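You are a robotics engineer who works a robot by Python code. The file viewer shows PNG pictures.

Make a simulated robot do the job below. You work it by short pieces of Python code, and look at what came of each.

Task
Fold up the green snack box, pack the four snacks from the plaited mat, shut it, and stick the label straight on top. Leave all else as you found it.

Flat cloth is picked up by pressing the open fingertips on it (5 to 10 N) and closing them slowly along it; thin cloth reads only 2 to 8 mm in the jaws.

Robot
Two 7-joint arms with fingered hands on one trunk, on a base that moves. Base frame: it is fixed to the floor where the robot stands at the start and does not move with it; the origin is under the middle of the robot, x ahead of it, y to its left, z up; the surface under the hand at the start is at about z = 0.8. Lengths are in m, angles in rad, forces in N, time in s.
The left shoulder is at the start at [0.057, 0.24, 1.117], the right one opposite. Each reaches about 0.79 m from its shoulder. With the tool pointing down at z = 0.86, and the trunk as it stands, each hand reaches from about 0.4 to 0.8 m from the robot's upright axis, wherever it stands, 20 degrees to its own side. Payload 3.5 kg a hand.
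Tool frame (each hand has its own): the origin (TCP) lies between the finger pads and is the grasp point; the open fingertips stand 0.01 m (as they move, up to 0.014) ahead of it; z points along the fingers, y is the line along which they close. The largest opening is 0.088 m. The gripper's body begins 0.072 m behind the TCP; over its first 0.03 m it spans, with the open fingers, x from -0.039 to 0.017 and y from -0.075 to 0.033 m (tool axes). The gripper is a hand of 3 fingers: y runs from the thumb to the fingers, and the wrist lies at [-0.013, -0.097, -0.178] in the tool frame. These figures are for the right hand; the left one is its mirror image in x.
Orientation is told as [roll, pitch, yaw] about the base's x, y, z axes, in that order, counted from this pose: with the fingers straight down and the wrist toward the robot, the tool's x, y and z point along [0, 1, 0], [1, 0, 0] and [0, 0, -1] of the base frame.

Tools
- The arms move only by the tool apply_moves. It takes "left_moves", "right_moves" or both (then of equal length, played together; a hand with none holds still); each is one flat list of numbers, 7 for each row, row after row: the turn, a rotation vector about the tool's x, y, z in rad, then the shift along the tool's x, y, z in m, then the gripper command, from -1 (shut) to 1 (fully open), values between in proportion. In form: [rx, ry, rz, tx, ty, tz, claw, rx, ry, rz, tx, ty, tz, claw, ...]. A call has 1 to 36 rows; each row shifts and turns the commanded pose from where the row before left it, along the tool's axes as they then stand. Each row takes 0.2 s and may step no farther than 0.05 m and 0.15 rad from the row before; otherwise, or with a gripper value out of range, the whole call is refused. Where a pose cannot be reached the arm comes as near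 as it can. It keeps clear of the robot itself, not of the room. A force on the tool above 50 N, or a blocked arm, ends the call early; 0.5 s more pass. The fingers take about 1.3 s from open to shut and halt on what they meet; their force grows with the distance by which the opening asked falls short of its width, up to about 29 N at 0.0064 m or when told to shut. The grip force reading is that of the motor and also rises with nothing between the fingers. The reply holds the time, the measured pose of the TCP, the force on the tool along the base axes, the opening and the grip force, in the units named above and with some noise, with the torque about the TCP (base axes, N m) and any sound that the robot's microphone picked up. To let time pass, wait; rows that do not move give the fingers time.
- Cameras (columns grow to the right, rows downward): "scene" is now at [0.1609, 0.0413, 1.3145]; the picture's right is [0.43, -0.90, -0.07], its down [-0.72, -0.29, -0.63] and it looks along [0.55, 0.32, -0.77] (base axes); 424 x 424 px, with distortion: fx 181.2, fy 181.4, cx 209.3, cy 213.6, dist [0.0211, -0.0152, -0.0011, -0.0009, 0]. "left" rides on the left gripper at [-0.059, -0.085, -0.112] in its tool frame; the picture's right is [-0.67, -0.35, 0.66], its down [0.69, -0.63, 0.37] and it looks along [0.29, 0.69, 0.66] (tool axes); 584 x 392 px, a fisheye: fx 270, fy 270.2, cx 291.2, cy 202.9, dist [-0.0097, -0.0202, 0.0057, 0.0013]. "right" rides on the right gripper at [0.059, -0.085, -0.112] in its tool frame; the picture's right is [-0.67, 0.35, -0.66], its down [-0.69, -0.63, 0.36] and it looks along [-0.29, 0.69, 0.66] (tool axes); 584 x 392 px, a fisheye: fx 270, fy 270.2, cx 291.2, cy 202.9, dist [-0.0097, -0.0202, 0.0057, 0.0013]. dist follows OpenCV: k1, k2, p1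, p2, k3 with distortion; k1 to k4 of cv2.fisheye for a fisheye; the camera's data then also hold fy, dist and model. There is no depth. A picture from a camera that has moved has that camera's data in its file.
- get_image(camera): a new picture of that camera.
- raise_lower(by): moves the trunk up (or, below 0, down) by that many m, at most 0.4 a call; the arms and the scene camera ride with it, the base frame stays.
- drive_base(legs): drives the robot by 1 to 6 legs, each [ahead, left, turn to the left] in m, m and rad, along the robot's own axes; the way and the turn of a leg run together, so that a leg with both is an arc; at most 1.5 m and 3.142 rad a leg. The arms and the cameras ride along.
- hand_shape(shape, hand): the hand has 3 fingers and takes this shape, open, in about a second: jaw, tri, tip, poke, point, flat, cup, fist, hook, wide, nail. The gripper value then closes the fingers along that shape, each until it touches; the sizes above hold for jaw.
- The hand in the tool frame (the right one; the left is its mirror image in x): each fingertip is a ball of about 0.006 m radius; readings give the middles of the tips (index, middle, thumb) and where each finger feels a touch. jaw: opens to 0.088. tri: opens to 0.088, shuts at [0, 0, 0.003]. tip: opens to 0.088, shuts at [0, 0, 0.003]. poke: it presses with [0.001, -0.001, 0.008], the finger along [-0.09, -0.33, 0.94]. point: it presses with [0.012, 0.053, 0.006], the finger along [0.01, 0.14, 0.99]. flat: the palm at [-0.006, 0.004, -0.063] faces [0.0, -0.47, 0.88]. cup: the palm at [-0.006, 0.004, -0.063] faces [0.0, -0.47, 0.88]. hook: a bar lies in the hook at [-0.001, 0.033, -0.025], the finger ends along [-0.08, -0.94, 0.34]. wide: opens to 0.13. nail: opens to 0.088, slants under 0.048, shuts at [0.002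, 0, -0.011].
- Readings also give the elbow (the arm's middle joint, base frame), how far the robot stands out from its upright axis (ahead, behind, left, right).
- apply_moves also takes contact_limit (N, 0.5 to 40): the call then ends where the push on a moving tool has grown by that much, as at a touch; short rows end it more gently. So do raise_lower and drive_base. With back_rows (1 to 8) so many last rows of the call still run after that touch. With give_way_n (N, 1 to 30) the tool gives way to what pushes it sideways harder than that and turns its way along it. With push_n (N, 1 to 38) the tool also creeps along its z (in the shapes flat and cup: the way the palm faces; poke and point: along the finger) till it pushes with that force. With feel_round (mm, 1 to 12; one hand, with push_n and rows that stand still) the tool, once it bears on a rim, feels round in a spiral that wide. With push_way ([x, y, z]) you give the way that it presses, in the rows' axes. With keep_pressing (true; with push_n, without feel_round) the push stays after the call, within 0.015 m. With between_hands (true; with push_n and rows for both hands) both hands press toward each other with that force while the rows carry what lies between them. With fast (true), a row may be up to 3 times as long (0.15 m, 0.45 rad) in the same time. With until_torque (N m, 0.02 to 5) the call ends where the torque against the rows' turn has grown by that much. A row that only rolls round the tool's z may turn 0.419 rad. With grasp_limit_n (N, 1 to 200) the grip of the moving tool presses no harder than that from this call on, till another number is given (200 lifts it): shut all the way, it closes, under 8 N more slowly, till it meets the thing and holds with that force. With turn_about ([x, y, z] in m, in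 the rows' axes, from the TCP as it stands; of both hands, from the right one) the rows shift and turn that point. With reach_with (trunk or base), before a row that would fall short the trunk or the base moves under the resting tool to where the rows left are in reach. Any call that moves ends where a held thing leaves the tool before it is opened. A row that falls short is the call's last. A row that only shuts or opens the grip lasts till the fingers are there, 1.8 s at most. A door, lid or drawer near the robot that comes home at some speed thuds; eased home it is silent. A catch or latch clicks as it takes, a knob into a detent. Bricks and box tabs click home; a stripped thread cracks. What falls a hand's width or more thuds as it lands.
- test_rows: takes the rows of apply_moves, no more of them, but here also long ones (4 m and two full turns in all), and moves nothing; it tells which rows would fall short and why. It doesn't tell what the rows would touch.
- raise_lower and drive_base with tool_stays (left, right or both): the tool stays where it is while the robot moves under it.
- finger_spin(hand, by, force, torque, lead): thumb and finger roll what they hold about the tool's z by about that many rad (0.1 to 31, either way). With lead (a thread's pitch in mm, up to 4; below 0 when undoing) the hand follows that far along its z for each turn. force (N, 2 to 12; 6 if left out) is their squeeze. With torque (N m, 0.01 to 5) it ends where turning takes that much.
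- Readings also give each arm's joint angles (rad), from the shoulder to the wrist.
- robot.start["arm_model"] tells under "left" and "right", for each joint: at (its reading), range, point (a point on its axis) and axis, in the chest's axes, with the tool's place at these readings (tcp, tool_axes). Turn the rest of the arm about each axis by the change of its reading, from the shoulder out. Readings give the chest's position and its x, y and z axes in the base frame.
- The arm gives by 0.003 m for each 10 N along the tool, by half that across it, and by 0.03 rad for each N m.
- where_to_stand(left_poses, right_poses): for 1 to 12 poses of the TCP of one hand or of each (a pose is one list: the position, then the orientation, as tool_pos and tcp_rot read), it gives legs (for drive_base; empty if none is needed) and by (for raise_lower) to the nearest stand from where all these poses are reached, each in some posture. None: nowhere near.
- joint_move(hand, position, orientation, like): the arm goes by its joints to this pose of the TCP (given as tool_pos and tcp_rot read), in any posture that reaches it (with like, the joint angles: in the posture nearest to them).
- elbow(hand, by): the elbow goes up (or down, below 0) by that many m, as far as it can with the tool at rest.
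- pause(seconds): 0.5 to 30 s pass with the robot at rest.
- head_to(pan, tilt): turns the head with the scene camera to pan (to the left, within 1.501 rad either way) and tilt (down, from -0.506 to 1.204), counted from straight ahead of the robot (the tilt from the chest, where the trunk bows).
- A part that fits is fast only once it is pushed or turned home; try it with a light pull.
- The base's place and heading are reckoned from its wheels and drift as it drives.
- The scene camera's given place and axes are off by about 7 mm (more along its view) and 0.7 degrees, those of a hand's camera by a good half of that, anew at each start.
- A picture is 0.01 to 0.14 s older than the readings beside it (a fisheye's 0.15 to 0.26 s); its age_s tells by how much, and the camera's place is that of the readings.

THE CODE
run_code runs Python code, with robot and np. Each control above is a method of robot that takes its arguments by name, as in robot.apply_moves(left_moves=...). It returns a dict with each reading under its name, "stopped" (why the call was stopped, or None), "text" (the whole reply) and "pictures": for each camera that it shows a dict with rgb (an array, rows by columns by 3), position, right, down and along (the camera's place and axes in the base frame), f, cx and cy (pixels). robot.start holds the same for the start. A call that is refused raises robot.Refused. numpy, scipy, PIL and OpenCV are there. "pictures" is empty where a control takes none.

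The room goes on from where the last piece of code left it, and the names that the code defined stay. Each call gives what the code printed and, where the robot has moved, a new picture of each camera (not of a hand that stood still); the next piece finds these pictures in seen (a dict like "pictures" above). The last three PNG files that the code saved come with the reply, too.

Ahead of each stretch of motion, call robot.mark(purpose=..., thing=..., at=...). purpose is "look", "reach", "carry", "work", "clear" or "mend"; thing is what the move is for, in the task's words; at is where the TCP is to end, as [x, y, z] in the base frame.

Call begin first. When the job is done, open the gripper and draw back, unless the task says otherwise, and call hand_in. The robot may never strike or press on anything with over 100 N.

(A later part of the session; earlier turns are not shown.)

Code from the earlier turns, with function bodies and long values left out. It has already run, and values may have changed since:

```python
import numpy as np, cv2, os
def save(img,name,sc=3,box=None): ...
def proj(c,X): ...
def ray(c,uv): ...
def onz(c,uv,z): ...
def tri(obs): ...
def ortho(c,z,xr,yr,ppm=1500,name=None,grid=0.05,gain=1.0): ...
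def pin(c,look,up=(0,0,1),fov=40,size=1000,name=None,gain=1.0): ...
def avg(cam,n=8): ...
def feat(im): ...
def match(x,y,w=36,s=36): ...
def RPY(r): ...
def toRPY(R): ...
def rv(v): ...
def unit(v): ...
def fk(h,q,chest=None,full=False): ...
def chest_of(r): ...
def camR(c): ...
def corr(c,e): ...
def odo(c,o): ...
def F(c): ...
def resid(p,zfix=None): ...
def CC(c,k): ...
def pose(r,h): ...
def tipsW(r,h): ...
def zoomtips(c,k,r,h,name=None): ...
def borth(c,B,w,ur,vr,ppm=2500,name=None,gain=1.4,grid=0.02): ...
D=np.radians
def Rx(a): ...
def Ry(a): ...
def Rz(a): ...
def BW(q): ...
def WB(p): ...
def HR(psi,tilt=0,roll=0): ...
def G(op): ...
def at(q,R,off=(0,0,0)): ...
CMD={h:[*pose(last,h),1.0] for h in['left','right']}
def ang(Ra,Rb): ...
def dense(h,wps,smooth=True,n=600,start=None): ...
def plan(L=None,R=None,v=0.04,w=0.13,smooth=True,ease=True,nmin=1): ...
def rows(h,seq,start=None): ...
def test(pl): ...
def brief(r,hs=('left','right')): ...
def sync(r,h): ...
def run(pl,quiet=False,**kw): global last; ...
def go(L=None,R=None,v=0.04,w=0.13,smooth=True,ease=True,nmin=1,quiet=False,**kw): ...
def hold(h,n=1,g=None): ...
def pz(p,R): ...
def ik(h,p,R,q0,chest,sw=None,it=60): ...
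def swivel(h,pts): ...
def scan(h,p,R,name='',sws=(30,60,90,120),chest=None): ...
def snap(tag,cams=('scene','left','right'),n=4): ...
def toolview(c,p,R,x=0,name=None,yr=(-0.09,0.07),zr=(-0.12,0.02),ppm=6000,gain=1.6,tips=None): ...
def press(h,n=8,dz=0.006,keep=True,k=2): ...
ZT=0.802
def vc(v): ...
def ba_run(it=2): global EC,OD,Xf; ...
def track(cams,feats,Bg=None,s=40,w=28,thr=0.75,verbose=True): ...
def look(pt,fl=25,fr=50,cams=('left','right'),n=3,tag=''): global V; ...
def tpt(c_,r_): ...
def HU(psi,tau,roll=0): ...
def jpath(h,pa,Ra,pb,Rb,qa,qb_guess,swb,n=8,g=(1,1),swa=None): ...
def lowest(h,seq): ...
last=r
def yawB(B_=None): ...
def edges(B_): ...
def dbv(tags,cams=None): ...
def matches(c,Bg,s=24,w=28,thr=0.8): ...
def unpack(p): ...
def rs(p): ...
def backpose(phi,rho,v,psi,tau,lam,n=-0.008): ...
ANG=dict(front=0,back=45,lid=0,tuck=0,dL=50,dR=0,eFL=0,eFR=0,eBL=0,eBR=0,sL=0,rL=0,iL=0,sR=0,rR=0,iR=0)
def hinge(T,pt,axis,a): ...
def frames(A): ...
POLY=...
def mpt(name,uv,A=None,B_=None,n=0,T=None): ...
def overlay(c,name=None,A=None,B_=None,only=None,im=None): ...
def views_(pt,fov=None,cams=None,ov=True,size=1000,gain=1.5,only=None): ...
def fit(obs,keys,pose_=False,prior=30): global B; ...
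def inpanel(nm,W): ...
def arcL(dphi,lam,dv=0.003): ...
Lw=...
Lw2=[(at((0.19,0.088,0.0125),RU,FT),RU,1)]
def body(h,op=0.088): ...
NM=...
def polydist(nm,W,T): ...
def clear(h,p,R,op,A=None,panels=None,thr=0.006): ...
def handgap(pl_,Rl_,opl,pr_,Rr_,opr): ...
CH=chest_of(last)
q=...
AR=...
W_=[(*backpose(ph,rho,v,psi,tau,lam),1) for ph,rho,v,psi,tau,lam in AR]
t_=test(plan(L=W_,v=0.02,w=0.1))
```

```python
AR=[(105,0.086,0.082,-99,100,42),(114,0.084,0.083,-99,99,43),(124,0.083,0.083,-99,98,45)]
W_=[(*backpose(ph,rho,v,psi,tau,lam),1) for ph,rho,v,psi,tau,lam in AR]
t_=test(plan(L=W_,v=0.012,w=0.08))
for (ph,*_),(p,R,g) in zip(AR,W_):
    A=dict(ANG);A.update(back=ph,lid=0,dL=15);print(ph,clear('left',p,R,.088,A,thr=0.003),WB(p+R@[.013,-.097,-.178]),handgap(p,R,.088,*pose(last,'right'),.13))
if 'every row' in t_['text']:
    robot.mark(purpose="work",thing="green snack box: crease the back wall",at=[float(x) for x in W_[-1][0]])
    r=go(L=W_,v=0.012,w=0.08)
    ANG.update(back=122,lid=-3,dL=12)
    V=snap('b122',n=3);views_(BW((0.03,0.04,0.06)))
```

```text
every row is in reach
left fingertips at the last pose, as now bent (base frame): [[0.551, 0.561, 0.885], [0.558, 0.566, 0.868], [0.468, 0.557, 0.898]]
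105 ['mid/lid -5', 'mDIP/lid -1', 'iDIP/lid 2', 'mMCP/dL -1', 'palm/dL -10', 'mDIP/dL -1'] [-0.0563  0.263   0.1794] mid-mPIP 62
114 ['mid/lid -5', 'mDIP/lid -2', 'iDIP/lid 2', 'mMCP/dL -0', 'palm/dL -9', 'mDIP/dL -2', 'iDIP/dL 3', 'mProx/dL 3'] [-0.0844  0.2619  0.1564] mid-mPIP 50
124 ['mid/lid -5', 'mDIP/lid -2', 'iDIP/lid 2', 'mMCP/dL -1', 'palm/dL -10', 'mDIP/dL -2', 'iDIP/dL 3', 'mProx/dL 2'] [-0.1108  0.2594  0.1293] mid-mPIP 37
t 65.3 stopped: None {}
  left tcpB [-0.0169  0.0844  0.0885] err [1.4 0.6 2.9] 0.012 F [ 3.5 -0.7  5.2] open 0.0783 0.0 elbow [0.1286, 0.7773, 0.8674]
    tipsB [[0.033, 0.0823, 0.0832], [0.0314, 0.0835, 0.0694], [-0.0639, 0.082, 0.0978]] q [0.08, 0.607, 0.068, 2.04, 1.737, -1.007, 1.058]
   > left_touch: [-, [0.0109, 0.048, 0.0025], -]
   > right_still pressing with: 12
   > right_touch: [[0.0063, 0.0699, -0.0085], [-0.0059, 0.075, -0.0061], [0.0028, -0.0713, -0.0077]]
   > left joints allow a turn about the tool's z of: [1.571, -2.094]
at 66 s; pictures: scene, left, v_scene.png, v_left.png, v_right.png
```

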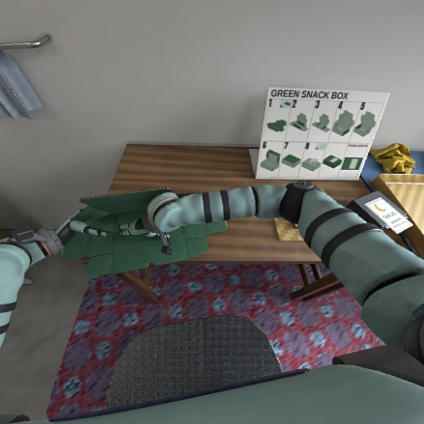

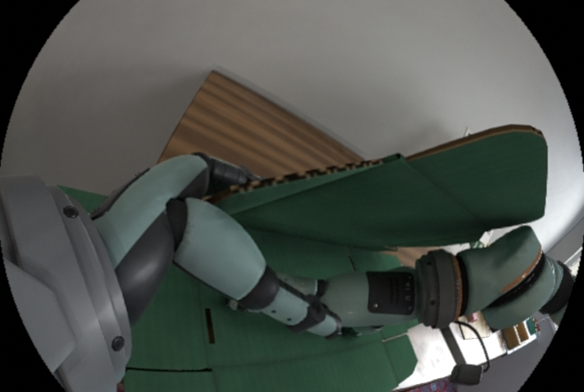

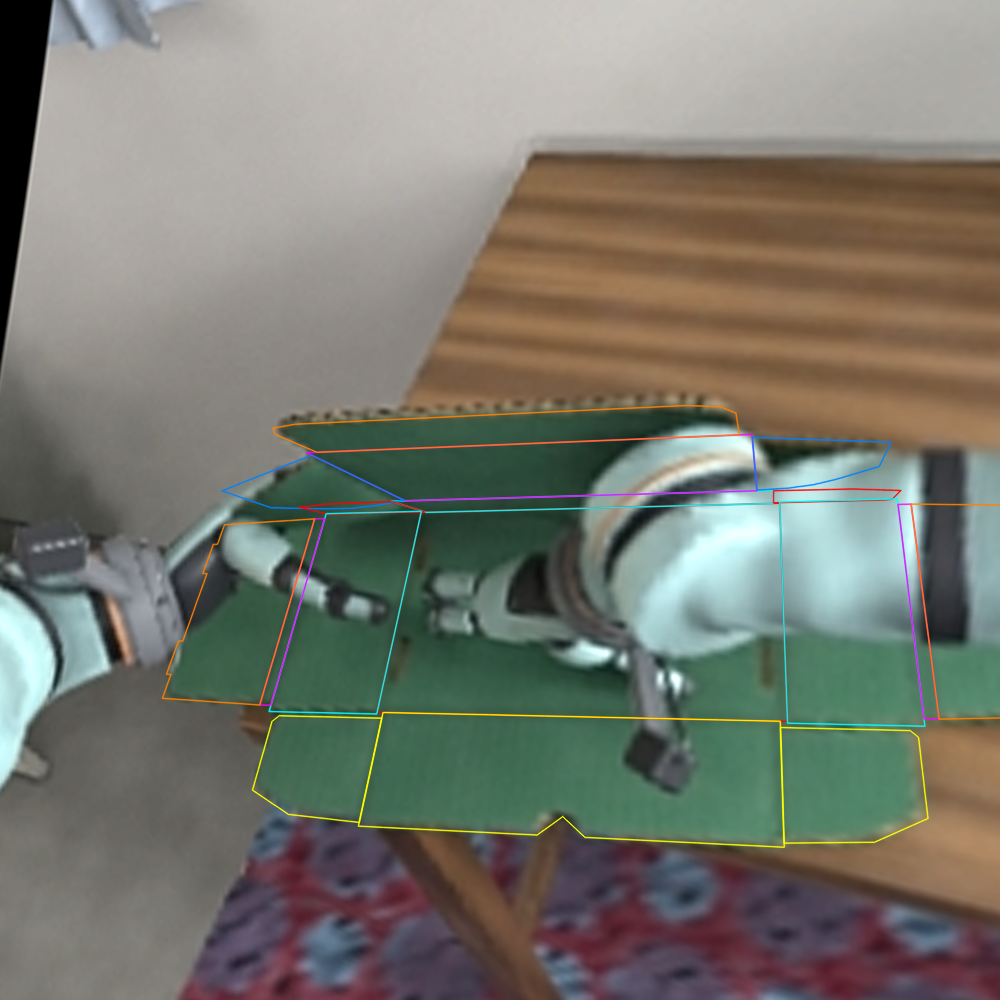

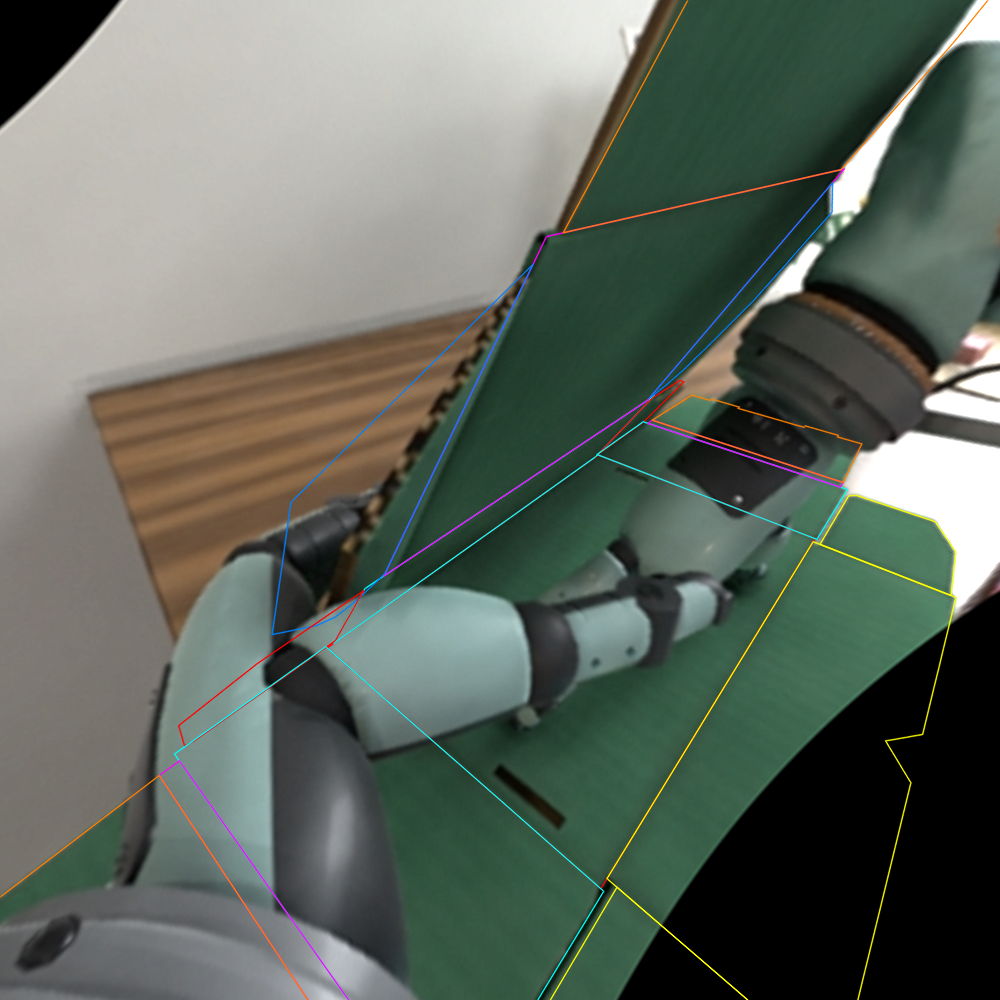

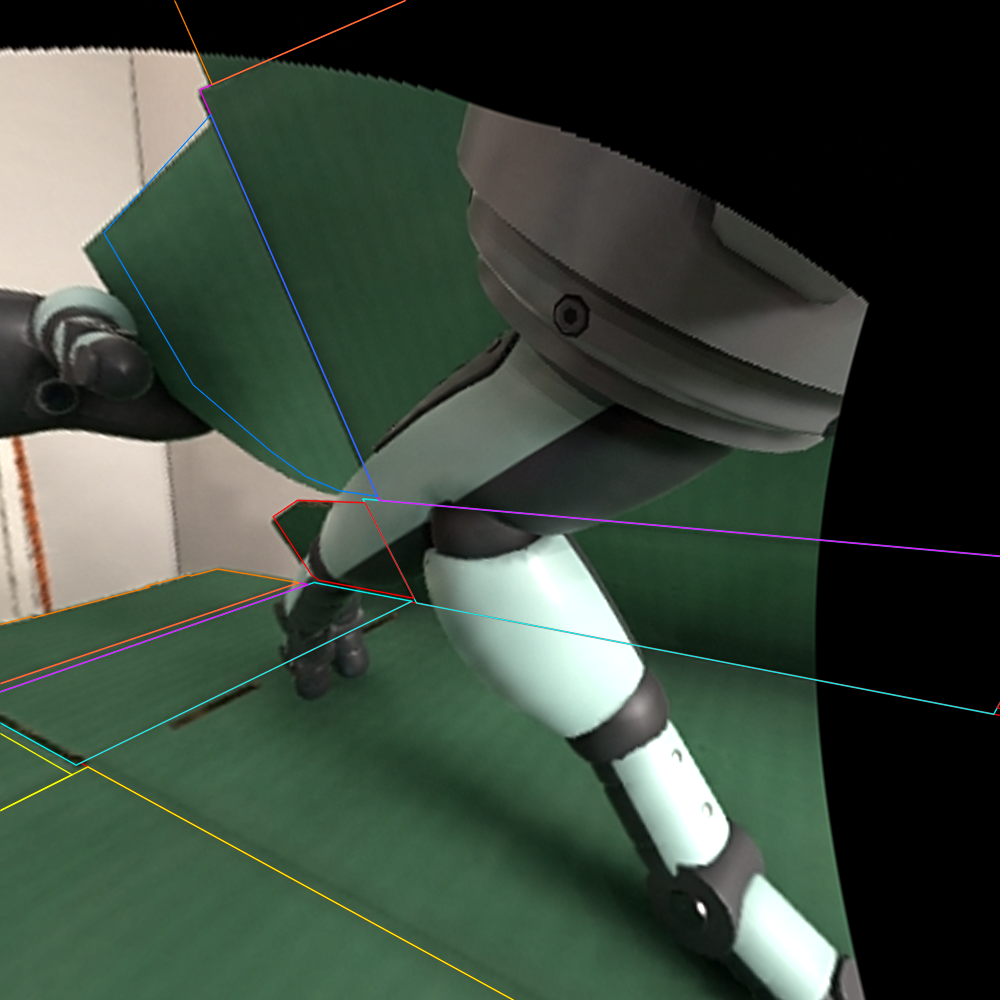

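```python
AR=[(110,0.085,0.084,-99,99,42),(95,0.088,0.086,-98,98,38),(82,0.09,0.088,-96,97,32),(70,0.092,0.09,-94,96,26)]
W_=[(*backpose(ph,rho,v,psi,tau,lam),1) for ph,rho,v,psi,tau,lam in AR]
robot.mark(purpose="clear",thing="green snack box: back wall",at=[float(x) for x in W_[-1][0]])
r=go(L=W_,v=0.02,w=0.1)
ANG.update(back=85,lid=0,dL=20)
V=snap('brel',n=3);views_(BW((0.06,0.04,0.08)))
```

```text
t 68.2 stopped: None {}
  left tcpB [0.0775 0.0951 0.1228] err [1.2 0.2 1.5] 0.005 F [-0.  -0.1  0.1] open 0.086 0.0 elbow [0.2576, 0.8145, 0.9424]
    tipsB [[0.115, 0.0897, 0.09], [0.1055, 0.0898, 0.0803], [0.0425, 0.0973, 0.1587]] q [0.539, 0.864, -0.15, 1.606, 2.114, -1.288, 1.655]
   > left_touch: [-, [0.0111, 0.0444, 0.0042], -]
   > right_still pressing with: 12
   > right_touch: [[0.0066, 0.0715, -0.0096], [-0.0065, 0.075, -0.0061], [0.003, -0.0712, -0.0093]]
   > left joints allow a turn about the tool's z of: [2.094, -1.222]
at 68 s; pictures: scene, left, v_scene.png, v_left.png, v_right.png
```

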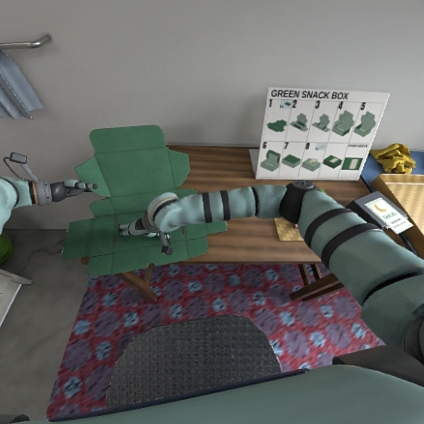

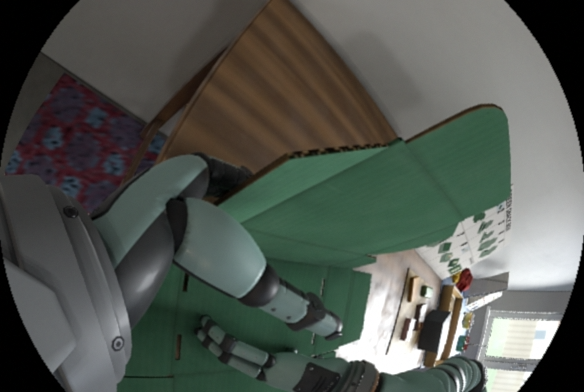

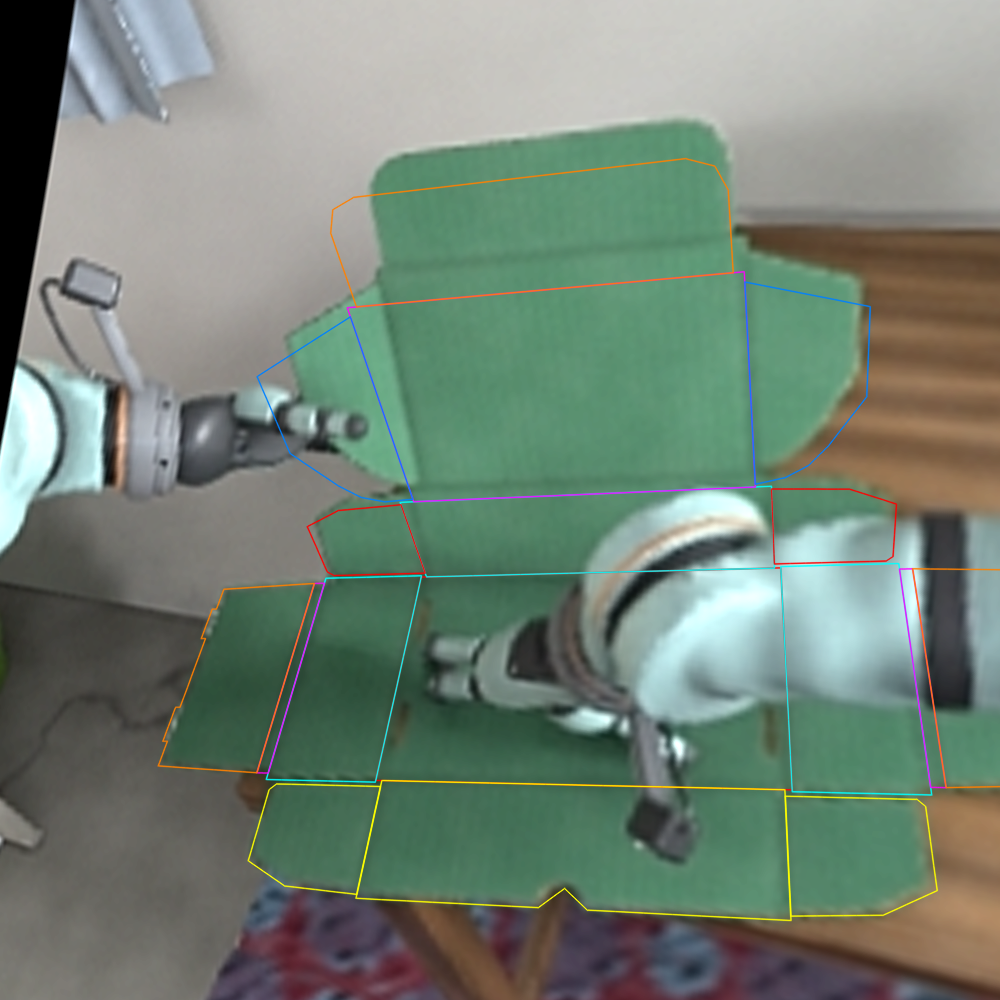

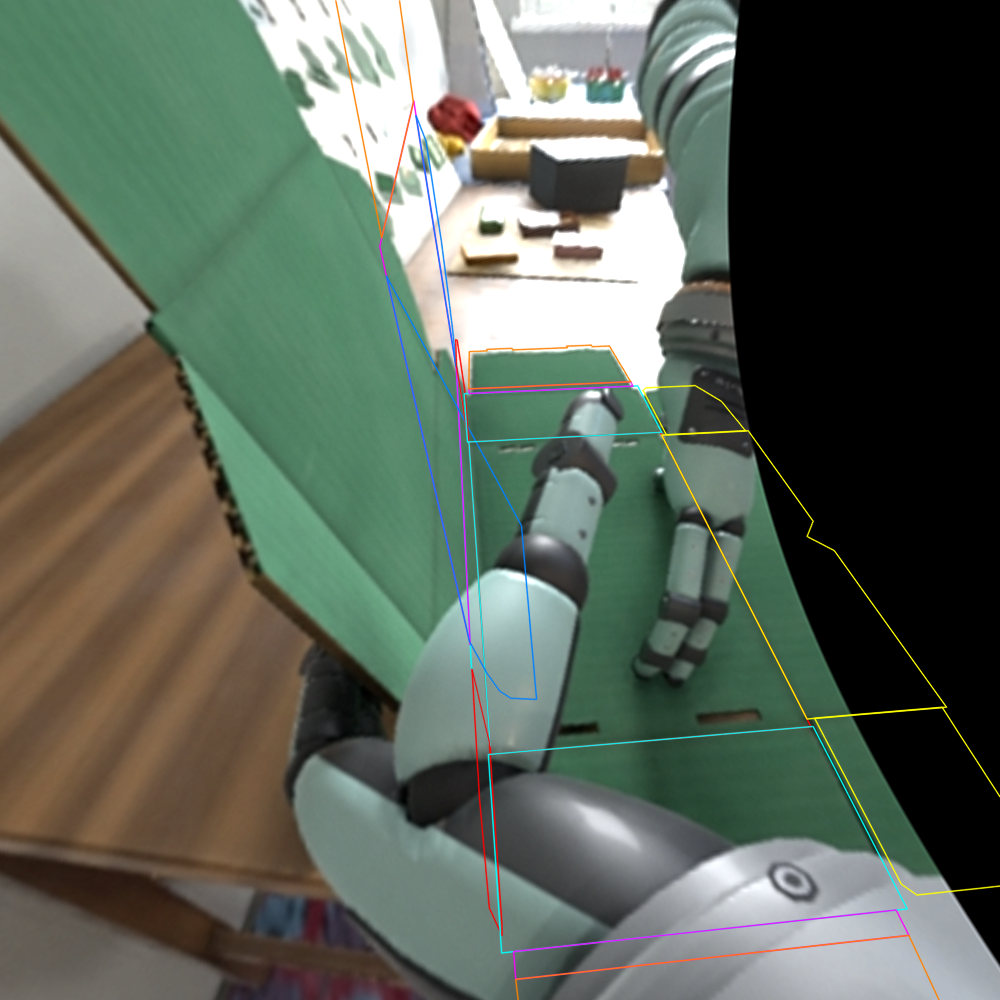

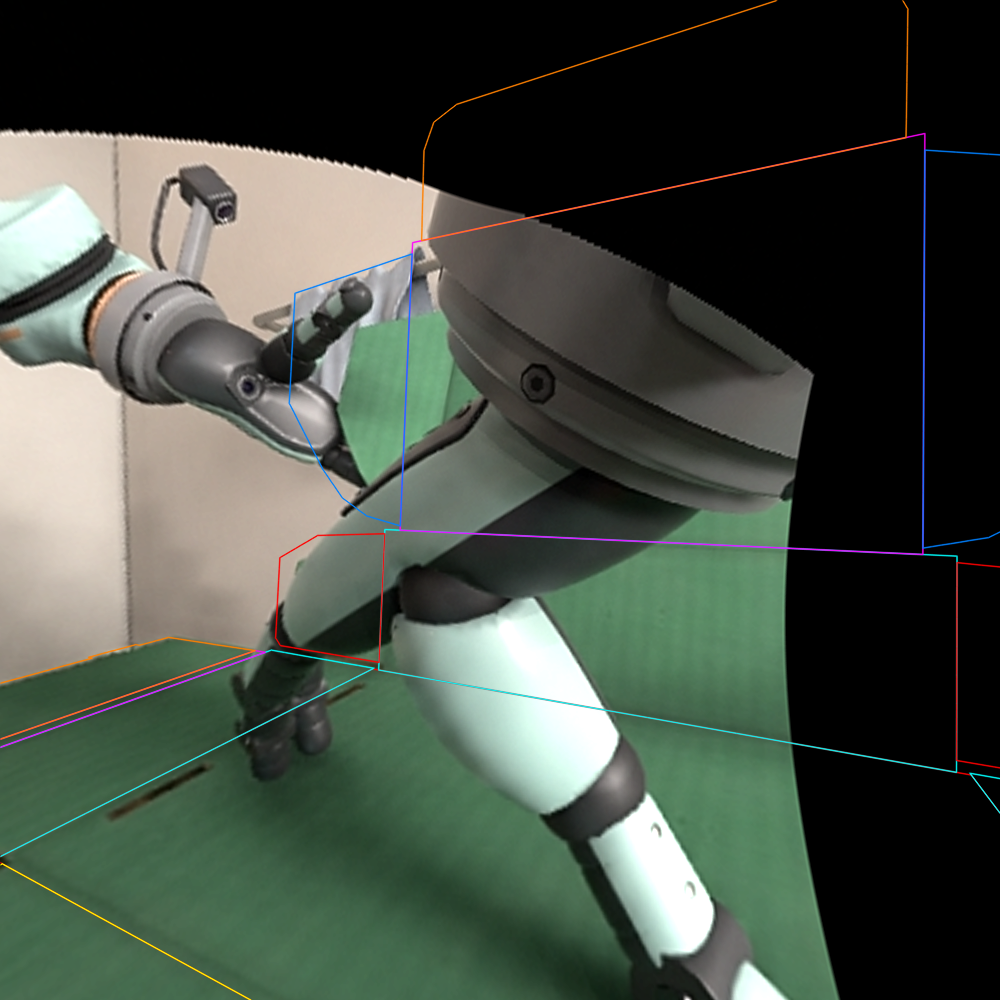

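```python
ANG.update(back=72,lid=-5,dL=22)
obs=[('scene','lid',(.2705,.098),(380,270)),('scene','lid',(.2705,-.098),(748,237)),('scene','lid',(.135,.098),(420,484)),('scene','lid',(.135,-.098),(755,470)),('scene','base',(-.0365,.103),(400,727)),('scene','base',(-.0365,-.103),(770,732)),
('scene','dL',(.246,.154),(288,342)),('scene','dR',(.246,-.154),(858,280)),('scene','tuck',(.325,.088),(380,168)),('scene','tuck',(.325,-.088),(710,125)),
('left','lid',(.2705,.098),(155,318)),('left','lid',(.2705,-.098),(318,148)),('left','dL',(.246,.154),(258,570)),('left','base',(-.0365,.103),(728,716)),('left','base',(.0365,-.103),(516,449)),('left','eBR',(.1305,-.147),(438,357)),
('right','base',(-.0365,.103),(160,792)),('right','dL',(.246,.154),(358,328))]
fit(obs,['back','lid','tuck','dL','dR'],True)
sync(last,'right');pR0,RR0,_=CMD['right'];tw=tipsW(last,'right');cl=unit((tw[0]-tw[2])*[1,1,0]);cp=tw[2].copy()
def leanR(a):
    Rr=rv(cl*D(-a));return (cp+Rr@(pR0-cp),Rr@RR0,1)
CH=chest_of(last)
for a in(25,32,38):
    p,R,_=leanR(a);print(a,WB(p+R@[-.013,-.097,-.178]))
    for ph in(135,146):
        A=dict(ANG);A.update(back=ph,lid=0,dL=5);print('  ',ph,clear('right',p,R,.13,A,thr=0.002))
    scan('right',p,R,sws=(60,90))
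pR_,RR_,_=leanR(35)
for ph,rho,v,psi,tau,lam in [(124,0.083,0.083,-99,98,45),(136,0.082,0.083,-103,97,54),(148,0.082,0.083,-106,96,64),(148,0.082,0.083,-115,96,64),(148,0.082,0.083,-106,90,64)]:
    p,R=backpose(ph,rho,v,psi,tau,lam);A=dict(ANG);A.update(back=ph-3,lid=0,dL=5)
    q,e,pts=ik('left',p,R,last['left_joint angles'],CH,D(45))
    print(ph,psi,np.round(q,2),WB(pts[5]),np.round(pts[3],2),clear('left',p,R,.088,A,thr=0.004),handgap(p,R,.088,pR_,RR_,.13))
```

```text
{'back': np.float64(58.8), 'lid': np.float64(17.9), 'tuck': np.float64(-22.2), 'dL': np.float64(24.6), 'dR': np.float64(10.1)} [0.5337 0.4798 0.802 ] 4.14 res mm [ 3.3  1.8  5.3  3.6  1.3  2.1  2.6  2.2  2.1  4.8  1.2  7.9  0.7  2.3  3.7 12.1  3.   2.9]
25 [-0.1455 -0.0595  0.1455]
   135 ['idx/base -2', 'mid/base -4', 'thumb/base -3', 'iDIP/base -2']
   146 ['idx/base -2', 'mid/base -4', 'thumb/base -3', 'iDIP/base -2', 'heel/lid -2', 'flange/lid -26', 'flange/tuck -26', 'wrist/tuck -26']

  sw 60 e0.000 [ 1.06  0.26 -1.24  1.76  0.56 -1.34  0.51] elb [0.38 0.12 0.94] wr [0.39 0.41 0.95] OK
  sw 90 e0.000 [ 1.44  0.32 -1.6   1.77  0.61 -1.22  0.94] elb [0.43 0.14 1.03] wr [0.39 0.41 0.95] OK
32 [-0.1615 -0.0554  0.1336]
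   135 ['idx/base -3', 'mid/base -2', 'thumb/base -5', 'iDIP/base -2']
   146 ['idx/base -3', 'mid/base -2', 'thumb/base -5', 'iDIP/base -2', 'flange/lid -14', 'flange/tuck -14', 'wrist/tuck -6']

  sw 60 e0.000 [ 1.05  0.25 -1.29  1.77  0.42 -1.37  0.54] elb [0.37 0.13 0.93] wr [0.38 0.41 0.94] OK
  sw 90 e0.000 [ 1.43  0.3  -1.64  1.78  0.51 -1.32  0.99] elb [0.43 0.15 1.03] wr [0.38 0.41 0.94] OK
38 [-0.174  -0.0522  0.122 ]
   135 ['idx/base -4', 'mid/base 0', 'thumb/base -6', 'iDIP/base -2']
   146 ['idx/base -4', 'mid/base 0', 'thumb/base -6', 'iDIP/base -2', 'flange/lid -2', 'flange/tuck -2']

  sw 60 e0.000 [ 1.04  0.24 -1.33  1.77  0.3  -1.4   0.56] elb [0.37 0.13 0.93] wr [0.36 0.42 0.92] OK
  sw 90 e0.000 [ 1.42  0.27 -1.67  1.78  0.44 -1.41  1.03] elb [0.43 0.15 1.02] wr [0.36 0.42 0.92] OK
124 -99 [ 0.08  0.66  0.03  2.02  1.77 -0.95  1.02] [-0.1107  0.2591  0.1296] [0.13 0.79 0.88] ['mDIP/back 2', 'idx/lid 0', 'mid/lid -5', 'mDIP/lid -6', 'iDIP/lid -3', 'iPIP/dL -3', 'mPIP/dL -3', 'iMCP/dL -6', 'mMCP/dL 3', 'palm/dL 0', 'mDIP/dL -6', 'iDIP/dL -2', 'iProx/dL -4', 'mProx/dL -6'] thumb-mMCP 40
136 -103 [-0.02  0.63 -0.    2.11  1.56 -0.8   1.03] [-0.1433  0.2428  0.1165] [0.1  0.78 0.87] ['mDIP/back 2', 'idx/lid 1', 'mid/lid -4', 'iPIP/lid 4', 'mDIP/lid -7', 'iDIP/lid -1', 'iPIP/dL -1', 'mPIP/dL -5', 'iMCP/dL -4', 'mMCP/dL -0', 'palm/dL -4', 'mDIP/dL -8', 'iDIP/dL -1', 'iProx/dL -2', 'mProx/dL -7'] thumb-palm 28
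148 -106 [-0.11  0.6  -0.06  2.16  1.37 -0.62  1.02] [-0.1718  0.2272  0.096 ] [0.07 0.77 0.87] ['mDIP/back 4', 'idx/lid 2', 'mid/lid -4', 'iPIP/lid 4', 'mDIP/lid -6', 'iDIP/lid 0', 'iPIP/dL 1', 'mPIP/dL -8', 'iMCP/dL -0', 'mMCP/dL -2', 'palm/dL -9', 'mDIP/dL -8', 'iDIP/dL 1', 'iProx/dL 1', 'mProx/dL -6'] mid-mDIP 15
148 -115 [-0.11  0.62 -0.15  2.26  0.8  -0.6   1.5 ] [-0.189   0.1983  0.1067] [0.07 0.78 0.87] ['idx/lid 2', 'mid/lid -3', 'iPIP/lid 1', 'mDIP/lid -6', 'iDIP/lid 0', 'iPIP/dL 0', 'mPIP/dL -8', 'iMCP/dL -2', 'mMCP/dL -1', 'palm/dL -8', 'mDIP/dL -8', 'iDIP/dL 2', 'iProx/dL 0', 'mProx/dL -5'] thumb-palm 2
148 -106 [-0.13  0.58 -0.1   2.14  1.39 -0.47  0.93] [-0.1803  0.2207  0.0786] [0.06 0.77 0.87] ['mDIP/back 4', 'idx/lid 2', 'mid/lid -4', 'iPIP/lid 2', 'mDIP/lid -6', 'iDIP/lid -1', 'iPIP/dL -2', 'mPIP/dL -8', 'iMCP/dL -7', 'palm/dL -1', 'mDIP/dL -6', 'iDIP/dL -1', 'iProx/dL -4', 'mProx/dL 0'] thumb-palm 12
at 68 s; pictures: none, as the robot has not moved
```

```python
ANG.update(back=72,lid=-3,dL=22,tuck=0,dR=0)
fit(obs,['back','lid','dL'],True)
views_(BW((0.06,0.04,0.08)))
print(inpanel('lid',tipsW(last,'left')))
```

```text
{'back': np.float64(59.5), 'lid': np.float64(16.5), 'dL': np.float64(25.2)} [0.5333 0.4798 0.802 ] 3.87 res mm [ 2.5  1.2  5.3  2.7  1.5  2.5  3.1  4.9  5.6  4.9  2.2  8.1  1.3  2.5  4.5 10.6  3.2  1.9]
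[[ 0.1711  0.0907 -0.0043]
 [ 0.1594  0.0907  0.0027]
 [ 0.2202  0.0974  0.0829]]
at 68 s; pictures: v_scene.png, v_left.png, v_right.png
```

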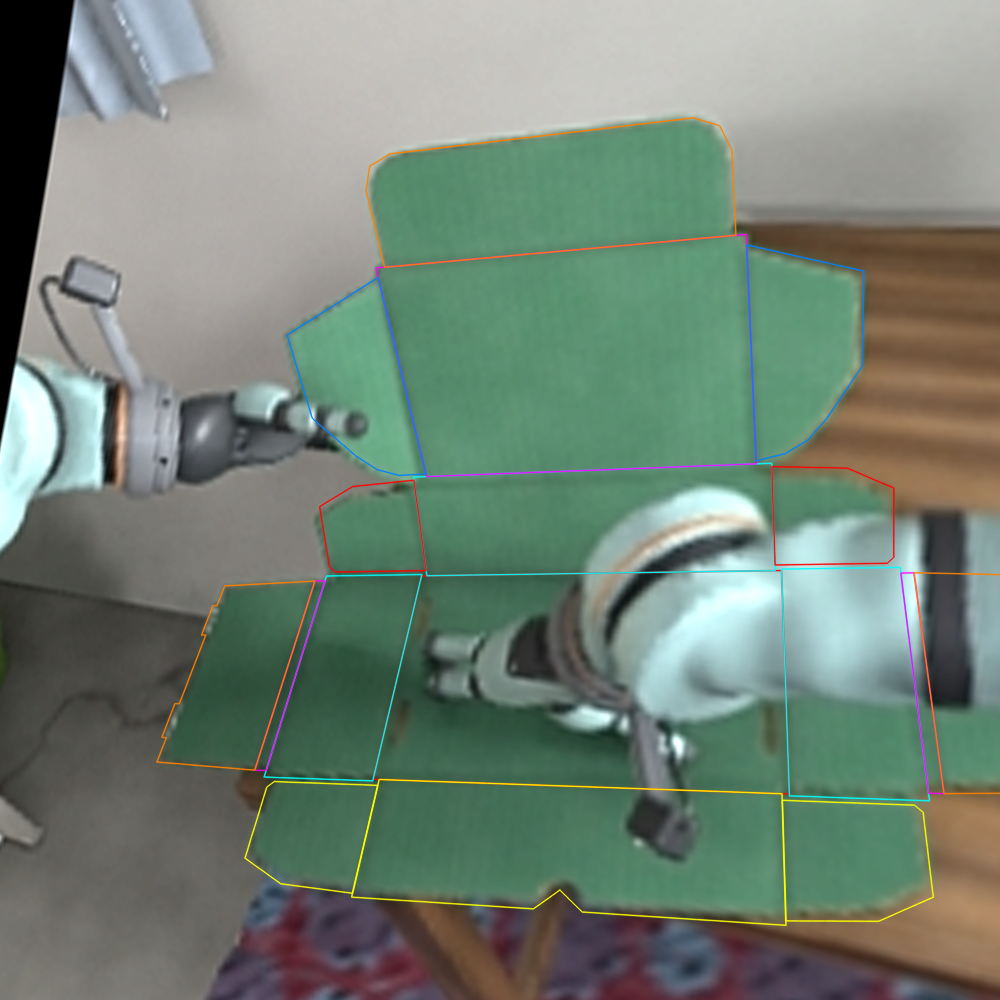

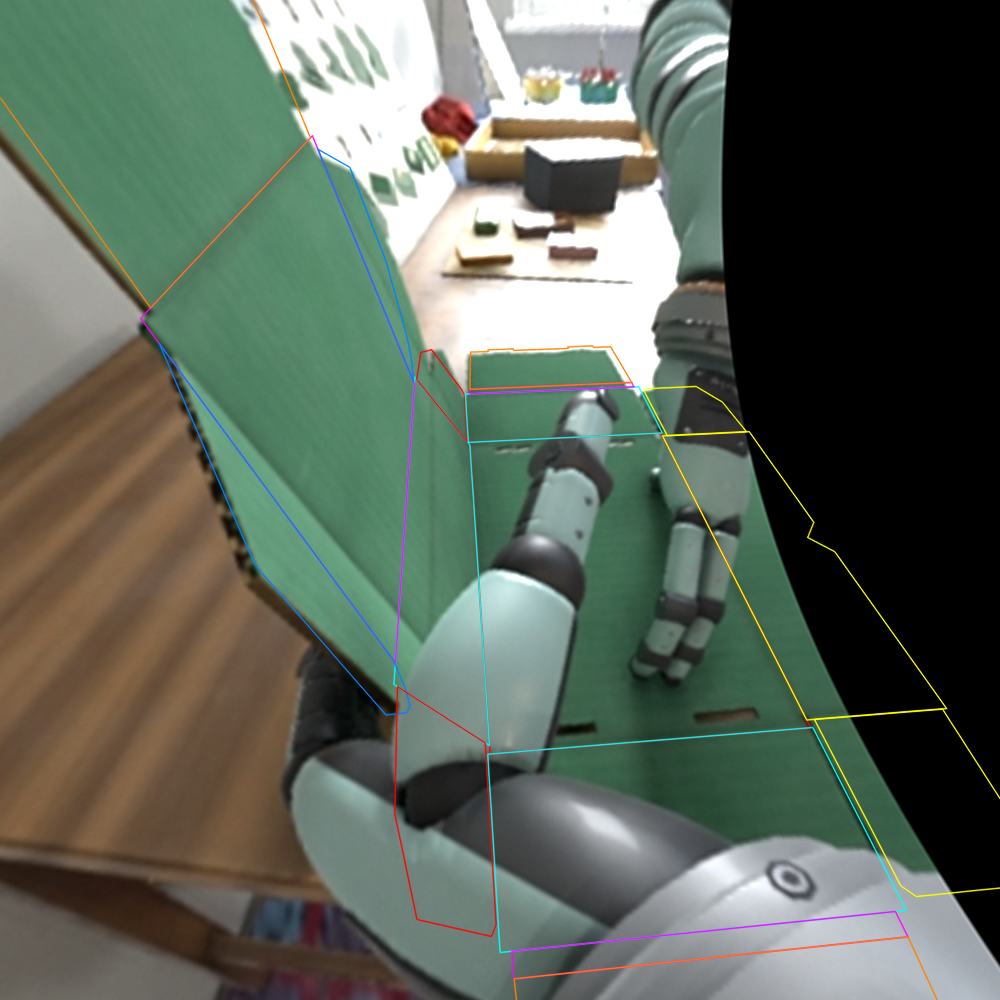

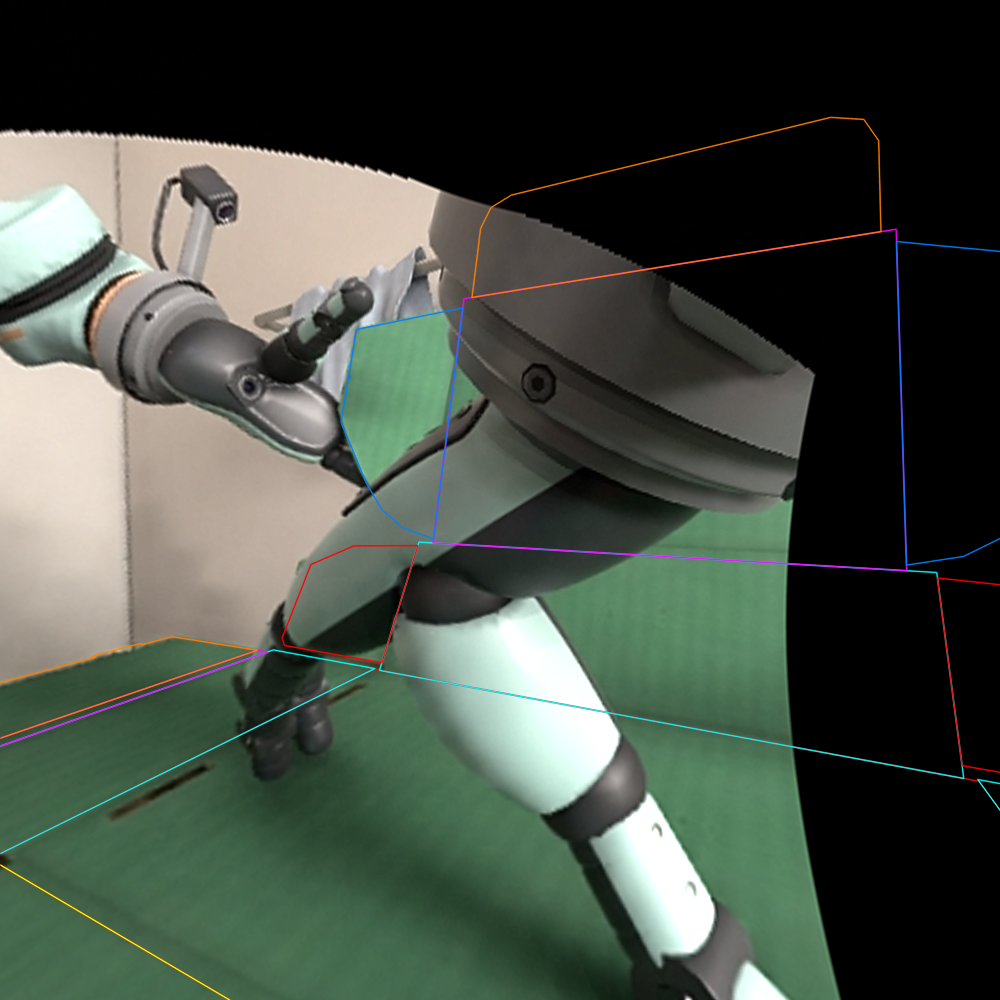

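```python
B=(np.array([0.5345,0.4797,ZT]),Rz(4.4));ANG.update(back=72,lid=-2,dL=22,tuck=0,dR=0)
AR1=[(85,0.09,0.084,-96,98,33),(100,0.087,0.082,-99,99,40),(115,0.084,0.082,-99,99,44),(129,0.081,0.082,-101,98,49)]
AR2=[(138,0.081,0.082,-103,97,56),(148,0.081,0.082,-106,96,64)]
mk=lambda AR:[(*backpose(ph,rho,v,psi,tau,lam),1) for ph,rho,v,psi,tau,lam in AR]
pR0,RR0,_=CMD['right']
Rw=[(pR0+B[1]@[-0.006,0,0.012],leanR(4)[1],1),(at((-0.075,-0.03,0.015),RR0),leanR(10)[1],1),(at((-0.135,-0.12,0.025),RR0),HR(80,0,-24),1)]
A=dict(ANG);A.update(back=127,lid=0,dL=5)
pl=plan(R=Rw,v=0.03)
for p,R,g in pl['right']: print(WB(p),clear('right',p,R,.13,A,thr=0.0),handgap(*mk(AR1)[-1][:2],.088,p,R,.13))
A.update(back=147);print(clear('right',*Rw[-1][:2],.13,A,thr=0.015))
test(pl);test(plan(L=mk(AR1),v=0.02));
```

```text
[-0.0338  0.0123  0.0025] ['idx/base -6', 'mid/base -3', 'thumb/base -5', 'flange/lid -3', 'wrist/lid -4', 'wrist/tuck -25'] mid-mPIP 28
[-0.0507  0.0008  0.0109] ['wrist/tuck -6'] thumb-iMCP 33
[-0.0666 -0.0191  0.0136] [] thumb-mPIP 38
[-0.0821 -0.0392  0.0164] [] thumb-mPIP 47
[-0.0972 -0.0596  0.0193] [] thumb-mPIP 64
[-0.1116 -0.0806  0.0218] [] thumb-mPIP 86
[-0.125  -0.1022  0.0238] [] thumb-mPIP 110
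[-0.132  -0.1144  0.0247] [] thumb-mDIP 124
[-0.135 -0.12   0.025] [] thumb-mDIP 129
[]
every row is in reach
right fingertips at the last pose, as now bent (base frame): [[0.408, 0.419, 0.831], [0.421, 0.419, 0.836], [0.396, 0.279, 0.835]]
every row is in reach
left fingertips at the last pose, as now bent (base frame): [[0.555, 0.563, 0.878], [0.553, 0.565, 0.864], [0.457, 0.552, 0.891]]
at 68 s; pictures: scene
```

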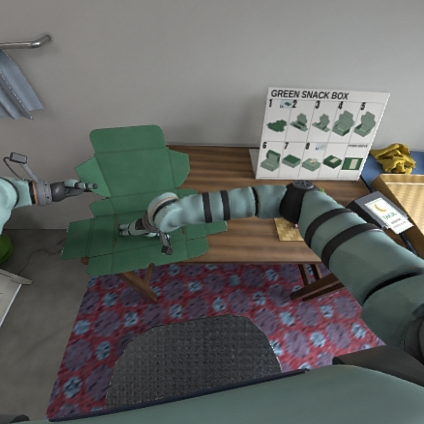

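```python
seq=[leanR(a) for a in np.cumsum([3,6,7,7,7,5,2])];seq.append(seq[-1])
robot.mark(purpose="work",thing="green snack box: hold the base, leaning clear of the lid",at=[float(x) for x in seq[-1][0]])
Rm=seq[3][1]
r=run({'right':seq},push_n=9,push_way=[float(x) for x in Rm.T@[0,0,-1.]],keep_pressing=True)
AR=[(85,0.09,0.084,-96,98,33),(100,0.087,0.083,-99,99,40),(115,0.084,0.083,-99,99,45),(127,0.082,0.084,-100,99,52),(138,0.081,0.084,-102,99,60),(148,0.081,0.084,-104,99,68)]
t_=test(plan(L=mk(AR),v=0.02,w=0.1))
for (ph,*_),(p,R,g) in zip(AR,mk(AR)):
    A=dict(ANG);A.update(back=ph-3,lid=0,dL=5);print(ph,clear('left',p,R,.088,A,['base','sL','iL','front','eFL','eBL'],thr=0.01),handgap(p,R,.088,*pose(last,'right'),.13),clear('right',*pose(last,'right'),.13,A,['lid','tuck','dR','back','front'],thr=0.005))
```

```text
t 70.2 stopped: None {}
  right tcpB [-0.0258  0.0094 -0.0015] err [0. 0. 0.] 0.0 F [-1.5  2.2  8.7] open 0.1301 0.1 elbow [0.3987, 0.1292, 0.9683]
    tipsB [[-0.0198, 0.0806, 0.0058], [-0.0091, 0.0783, 0.0135], [-0.0548, -0.0567, 0.0056]] q [1.204, 0.281, -1.473, 1.792, 0.384, -1.408, 0.768]
   > left_touch: [-, [0.0126, 0.045, 0.0038], -]
   > right_still pressing with: 9
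   > right_touch: [[0.0067, 0.0752, -0.0098], -, [0.0049, -0.0708, -0.0114]]
   > right joints allow a turn about the tool's z of: [1.396, -2.094]
every row is in reach
left fingertips at the last pose, as now bent (base frame): [[0.536, 0.563, 0.859], [0.532, 0.565, 0.846], [0.439, 0.541, 0.872]]
85 [] mid-mDIP 99 []
100 ['mDIP/eBL 9'] mid-mDIP 80 []
115 ['mPIP/eBL 9', 'mDIP/eBL 6'] thumb-mMCP 59 []
127 ['mPIP/eBL 8', 'mDIP/eBL 5'] thumb-mMCP 43 []
138 ['mPIP/eBL 9', 'mDIP/eBL 4'] mid-mDIP 30 []
148 ['mDIP/eBL 6'] mid-mDIP 16 ['flange/lid 0', 'flange/tuck -0', 'wrist/tuck -9']
at 70 s; pictures: scene, right
```

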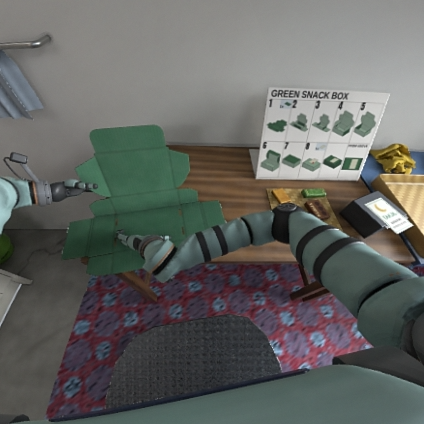

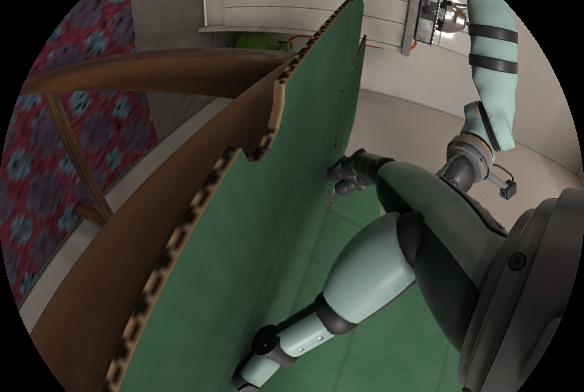

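```python
W_=mk(AR)
robot.mark(purpose="work",thing="green snack box: crease the back wall",at=[float(x) for x in W_[-1][0]])
r=go(L=W_[:3],v=0.025,w=0.12,ease=False)
r=go(L=W_[3:],v=0.012,w=0.1,ease=False,contact_limit=12)
ANG.update(back=144,lid=0,dL=5)
V=snap('b145',n=3);views_(BW((0.0,0.04,0.04)))
```

```text
t 71.7 stopped: None {}
  left tcpB [-0.0033  0.086   0.1033] err [0.7 1.6 3.9] 0.011 F [0.4 3.1 3.2] open 0.0858 0.0 elbow [0.1583, 0.8053, 0.8936]
    tipsB [[0.045, 0.0836, 0.0901], [0.0417, 0.0849, 0.078], [-0.0506, 0.0848, 0.12]] q [0.169, 0.737, 0.026, 2.019, 1.765, -1.066, 1.311]
   > left_touch: [-, [0.0107, 0.0485, 0.0042], [-0.015, -0.0173, -0.068]]
   > right_still pressing with: 9
   > right_touch: [[0.0092, 0.0735, -0.0086], -, [0.006, -0.0714, -0.01]]
   > left joints allow a turn about the tool's z of: [1.745, -1.92]
t 74.7 stopped: stopped in row 5 (left hand): the force on the tool changed by as much as was asked; the commanded pose now lies on the row's line, as far along as the tool got {}
  left tcpB [-0.0398  0.0799  0.0714] err [0. 0. 0.] 0.0 F [5.7 3.1 8.1] open 0.0859 0.0 elbow [0.0762, 0.7508, 0.8569]
    tipsB [[0.0101, 0.085, 0.0702], [0.0097, 0.0864, 0.0564], [-0.0897, 0.0704, 0.0766]] q [-0.073, 0.492, 0.058, 2.161, 1.491, -0.852, 1.007]
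   > left_touch: [-, [0.0124, 0.049, 0.0021], [-0.0152, -0.0161, -0.0729]]
   > right_still pressing with: 9
   > right_touch: [[0.01, 0.0736, -0.0084], -, [0.0059, -0.0704, -0.0099]]
   > left joints allow a turn about the tool's z of: [1.92, -2.269]
   > stopped in row 5 (left hand): the force on the tool changed by as much as was asked; the commanded pose now lies on the row's line, as far along as the tool got
at 76 s; pictures: scene, left, v_scene.png, v_left.png, v_right.png
```

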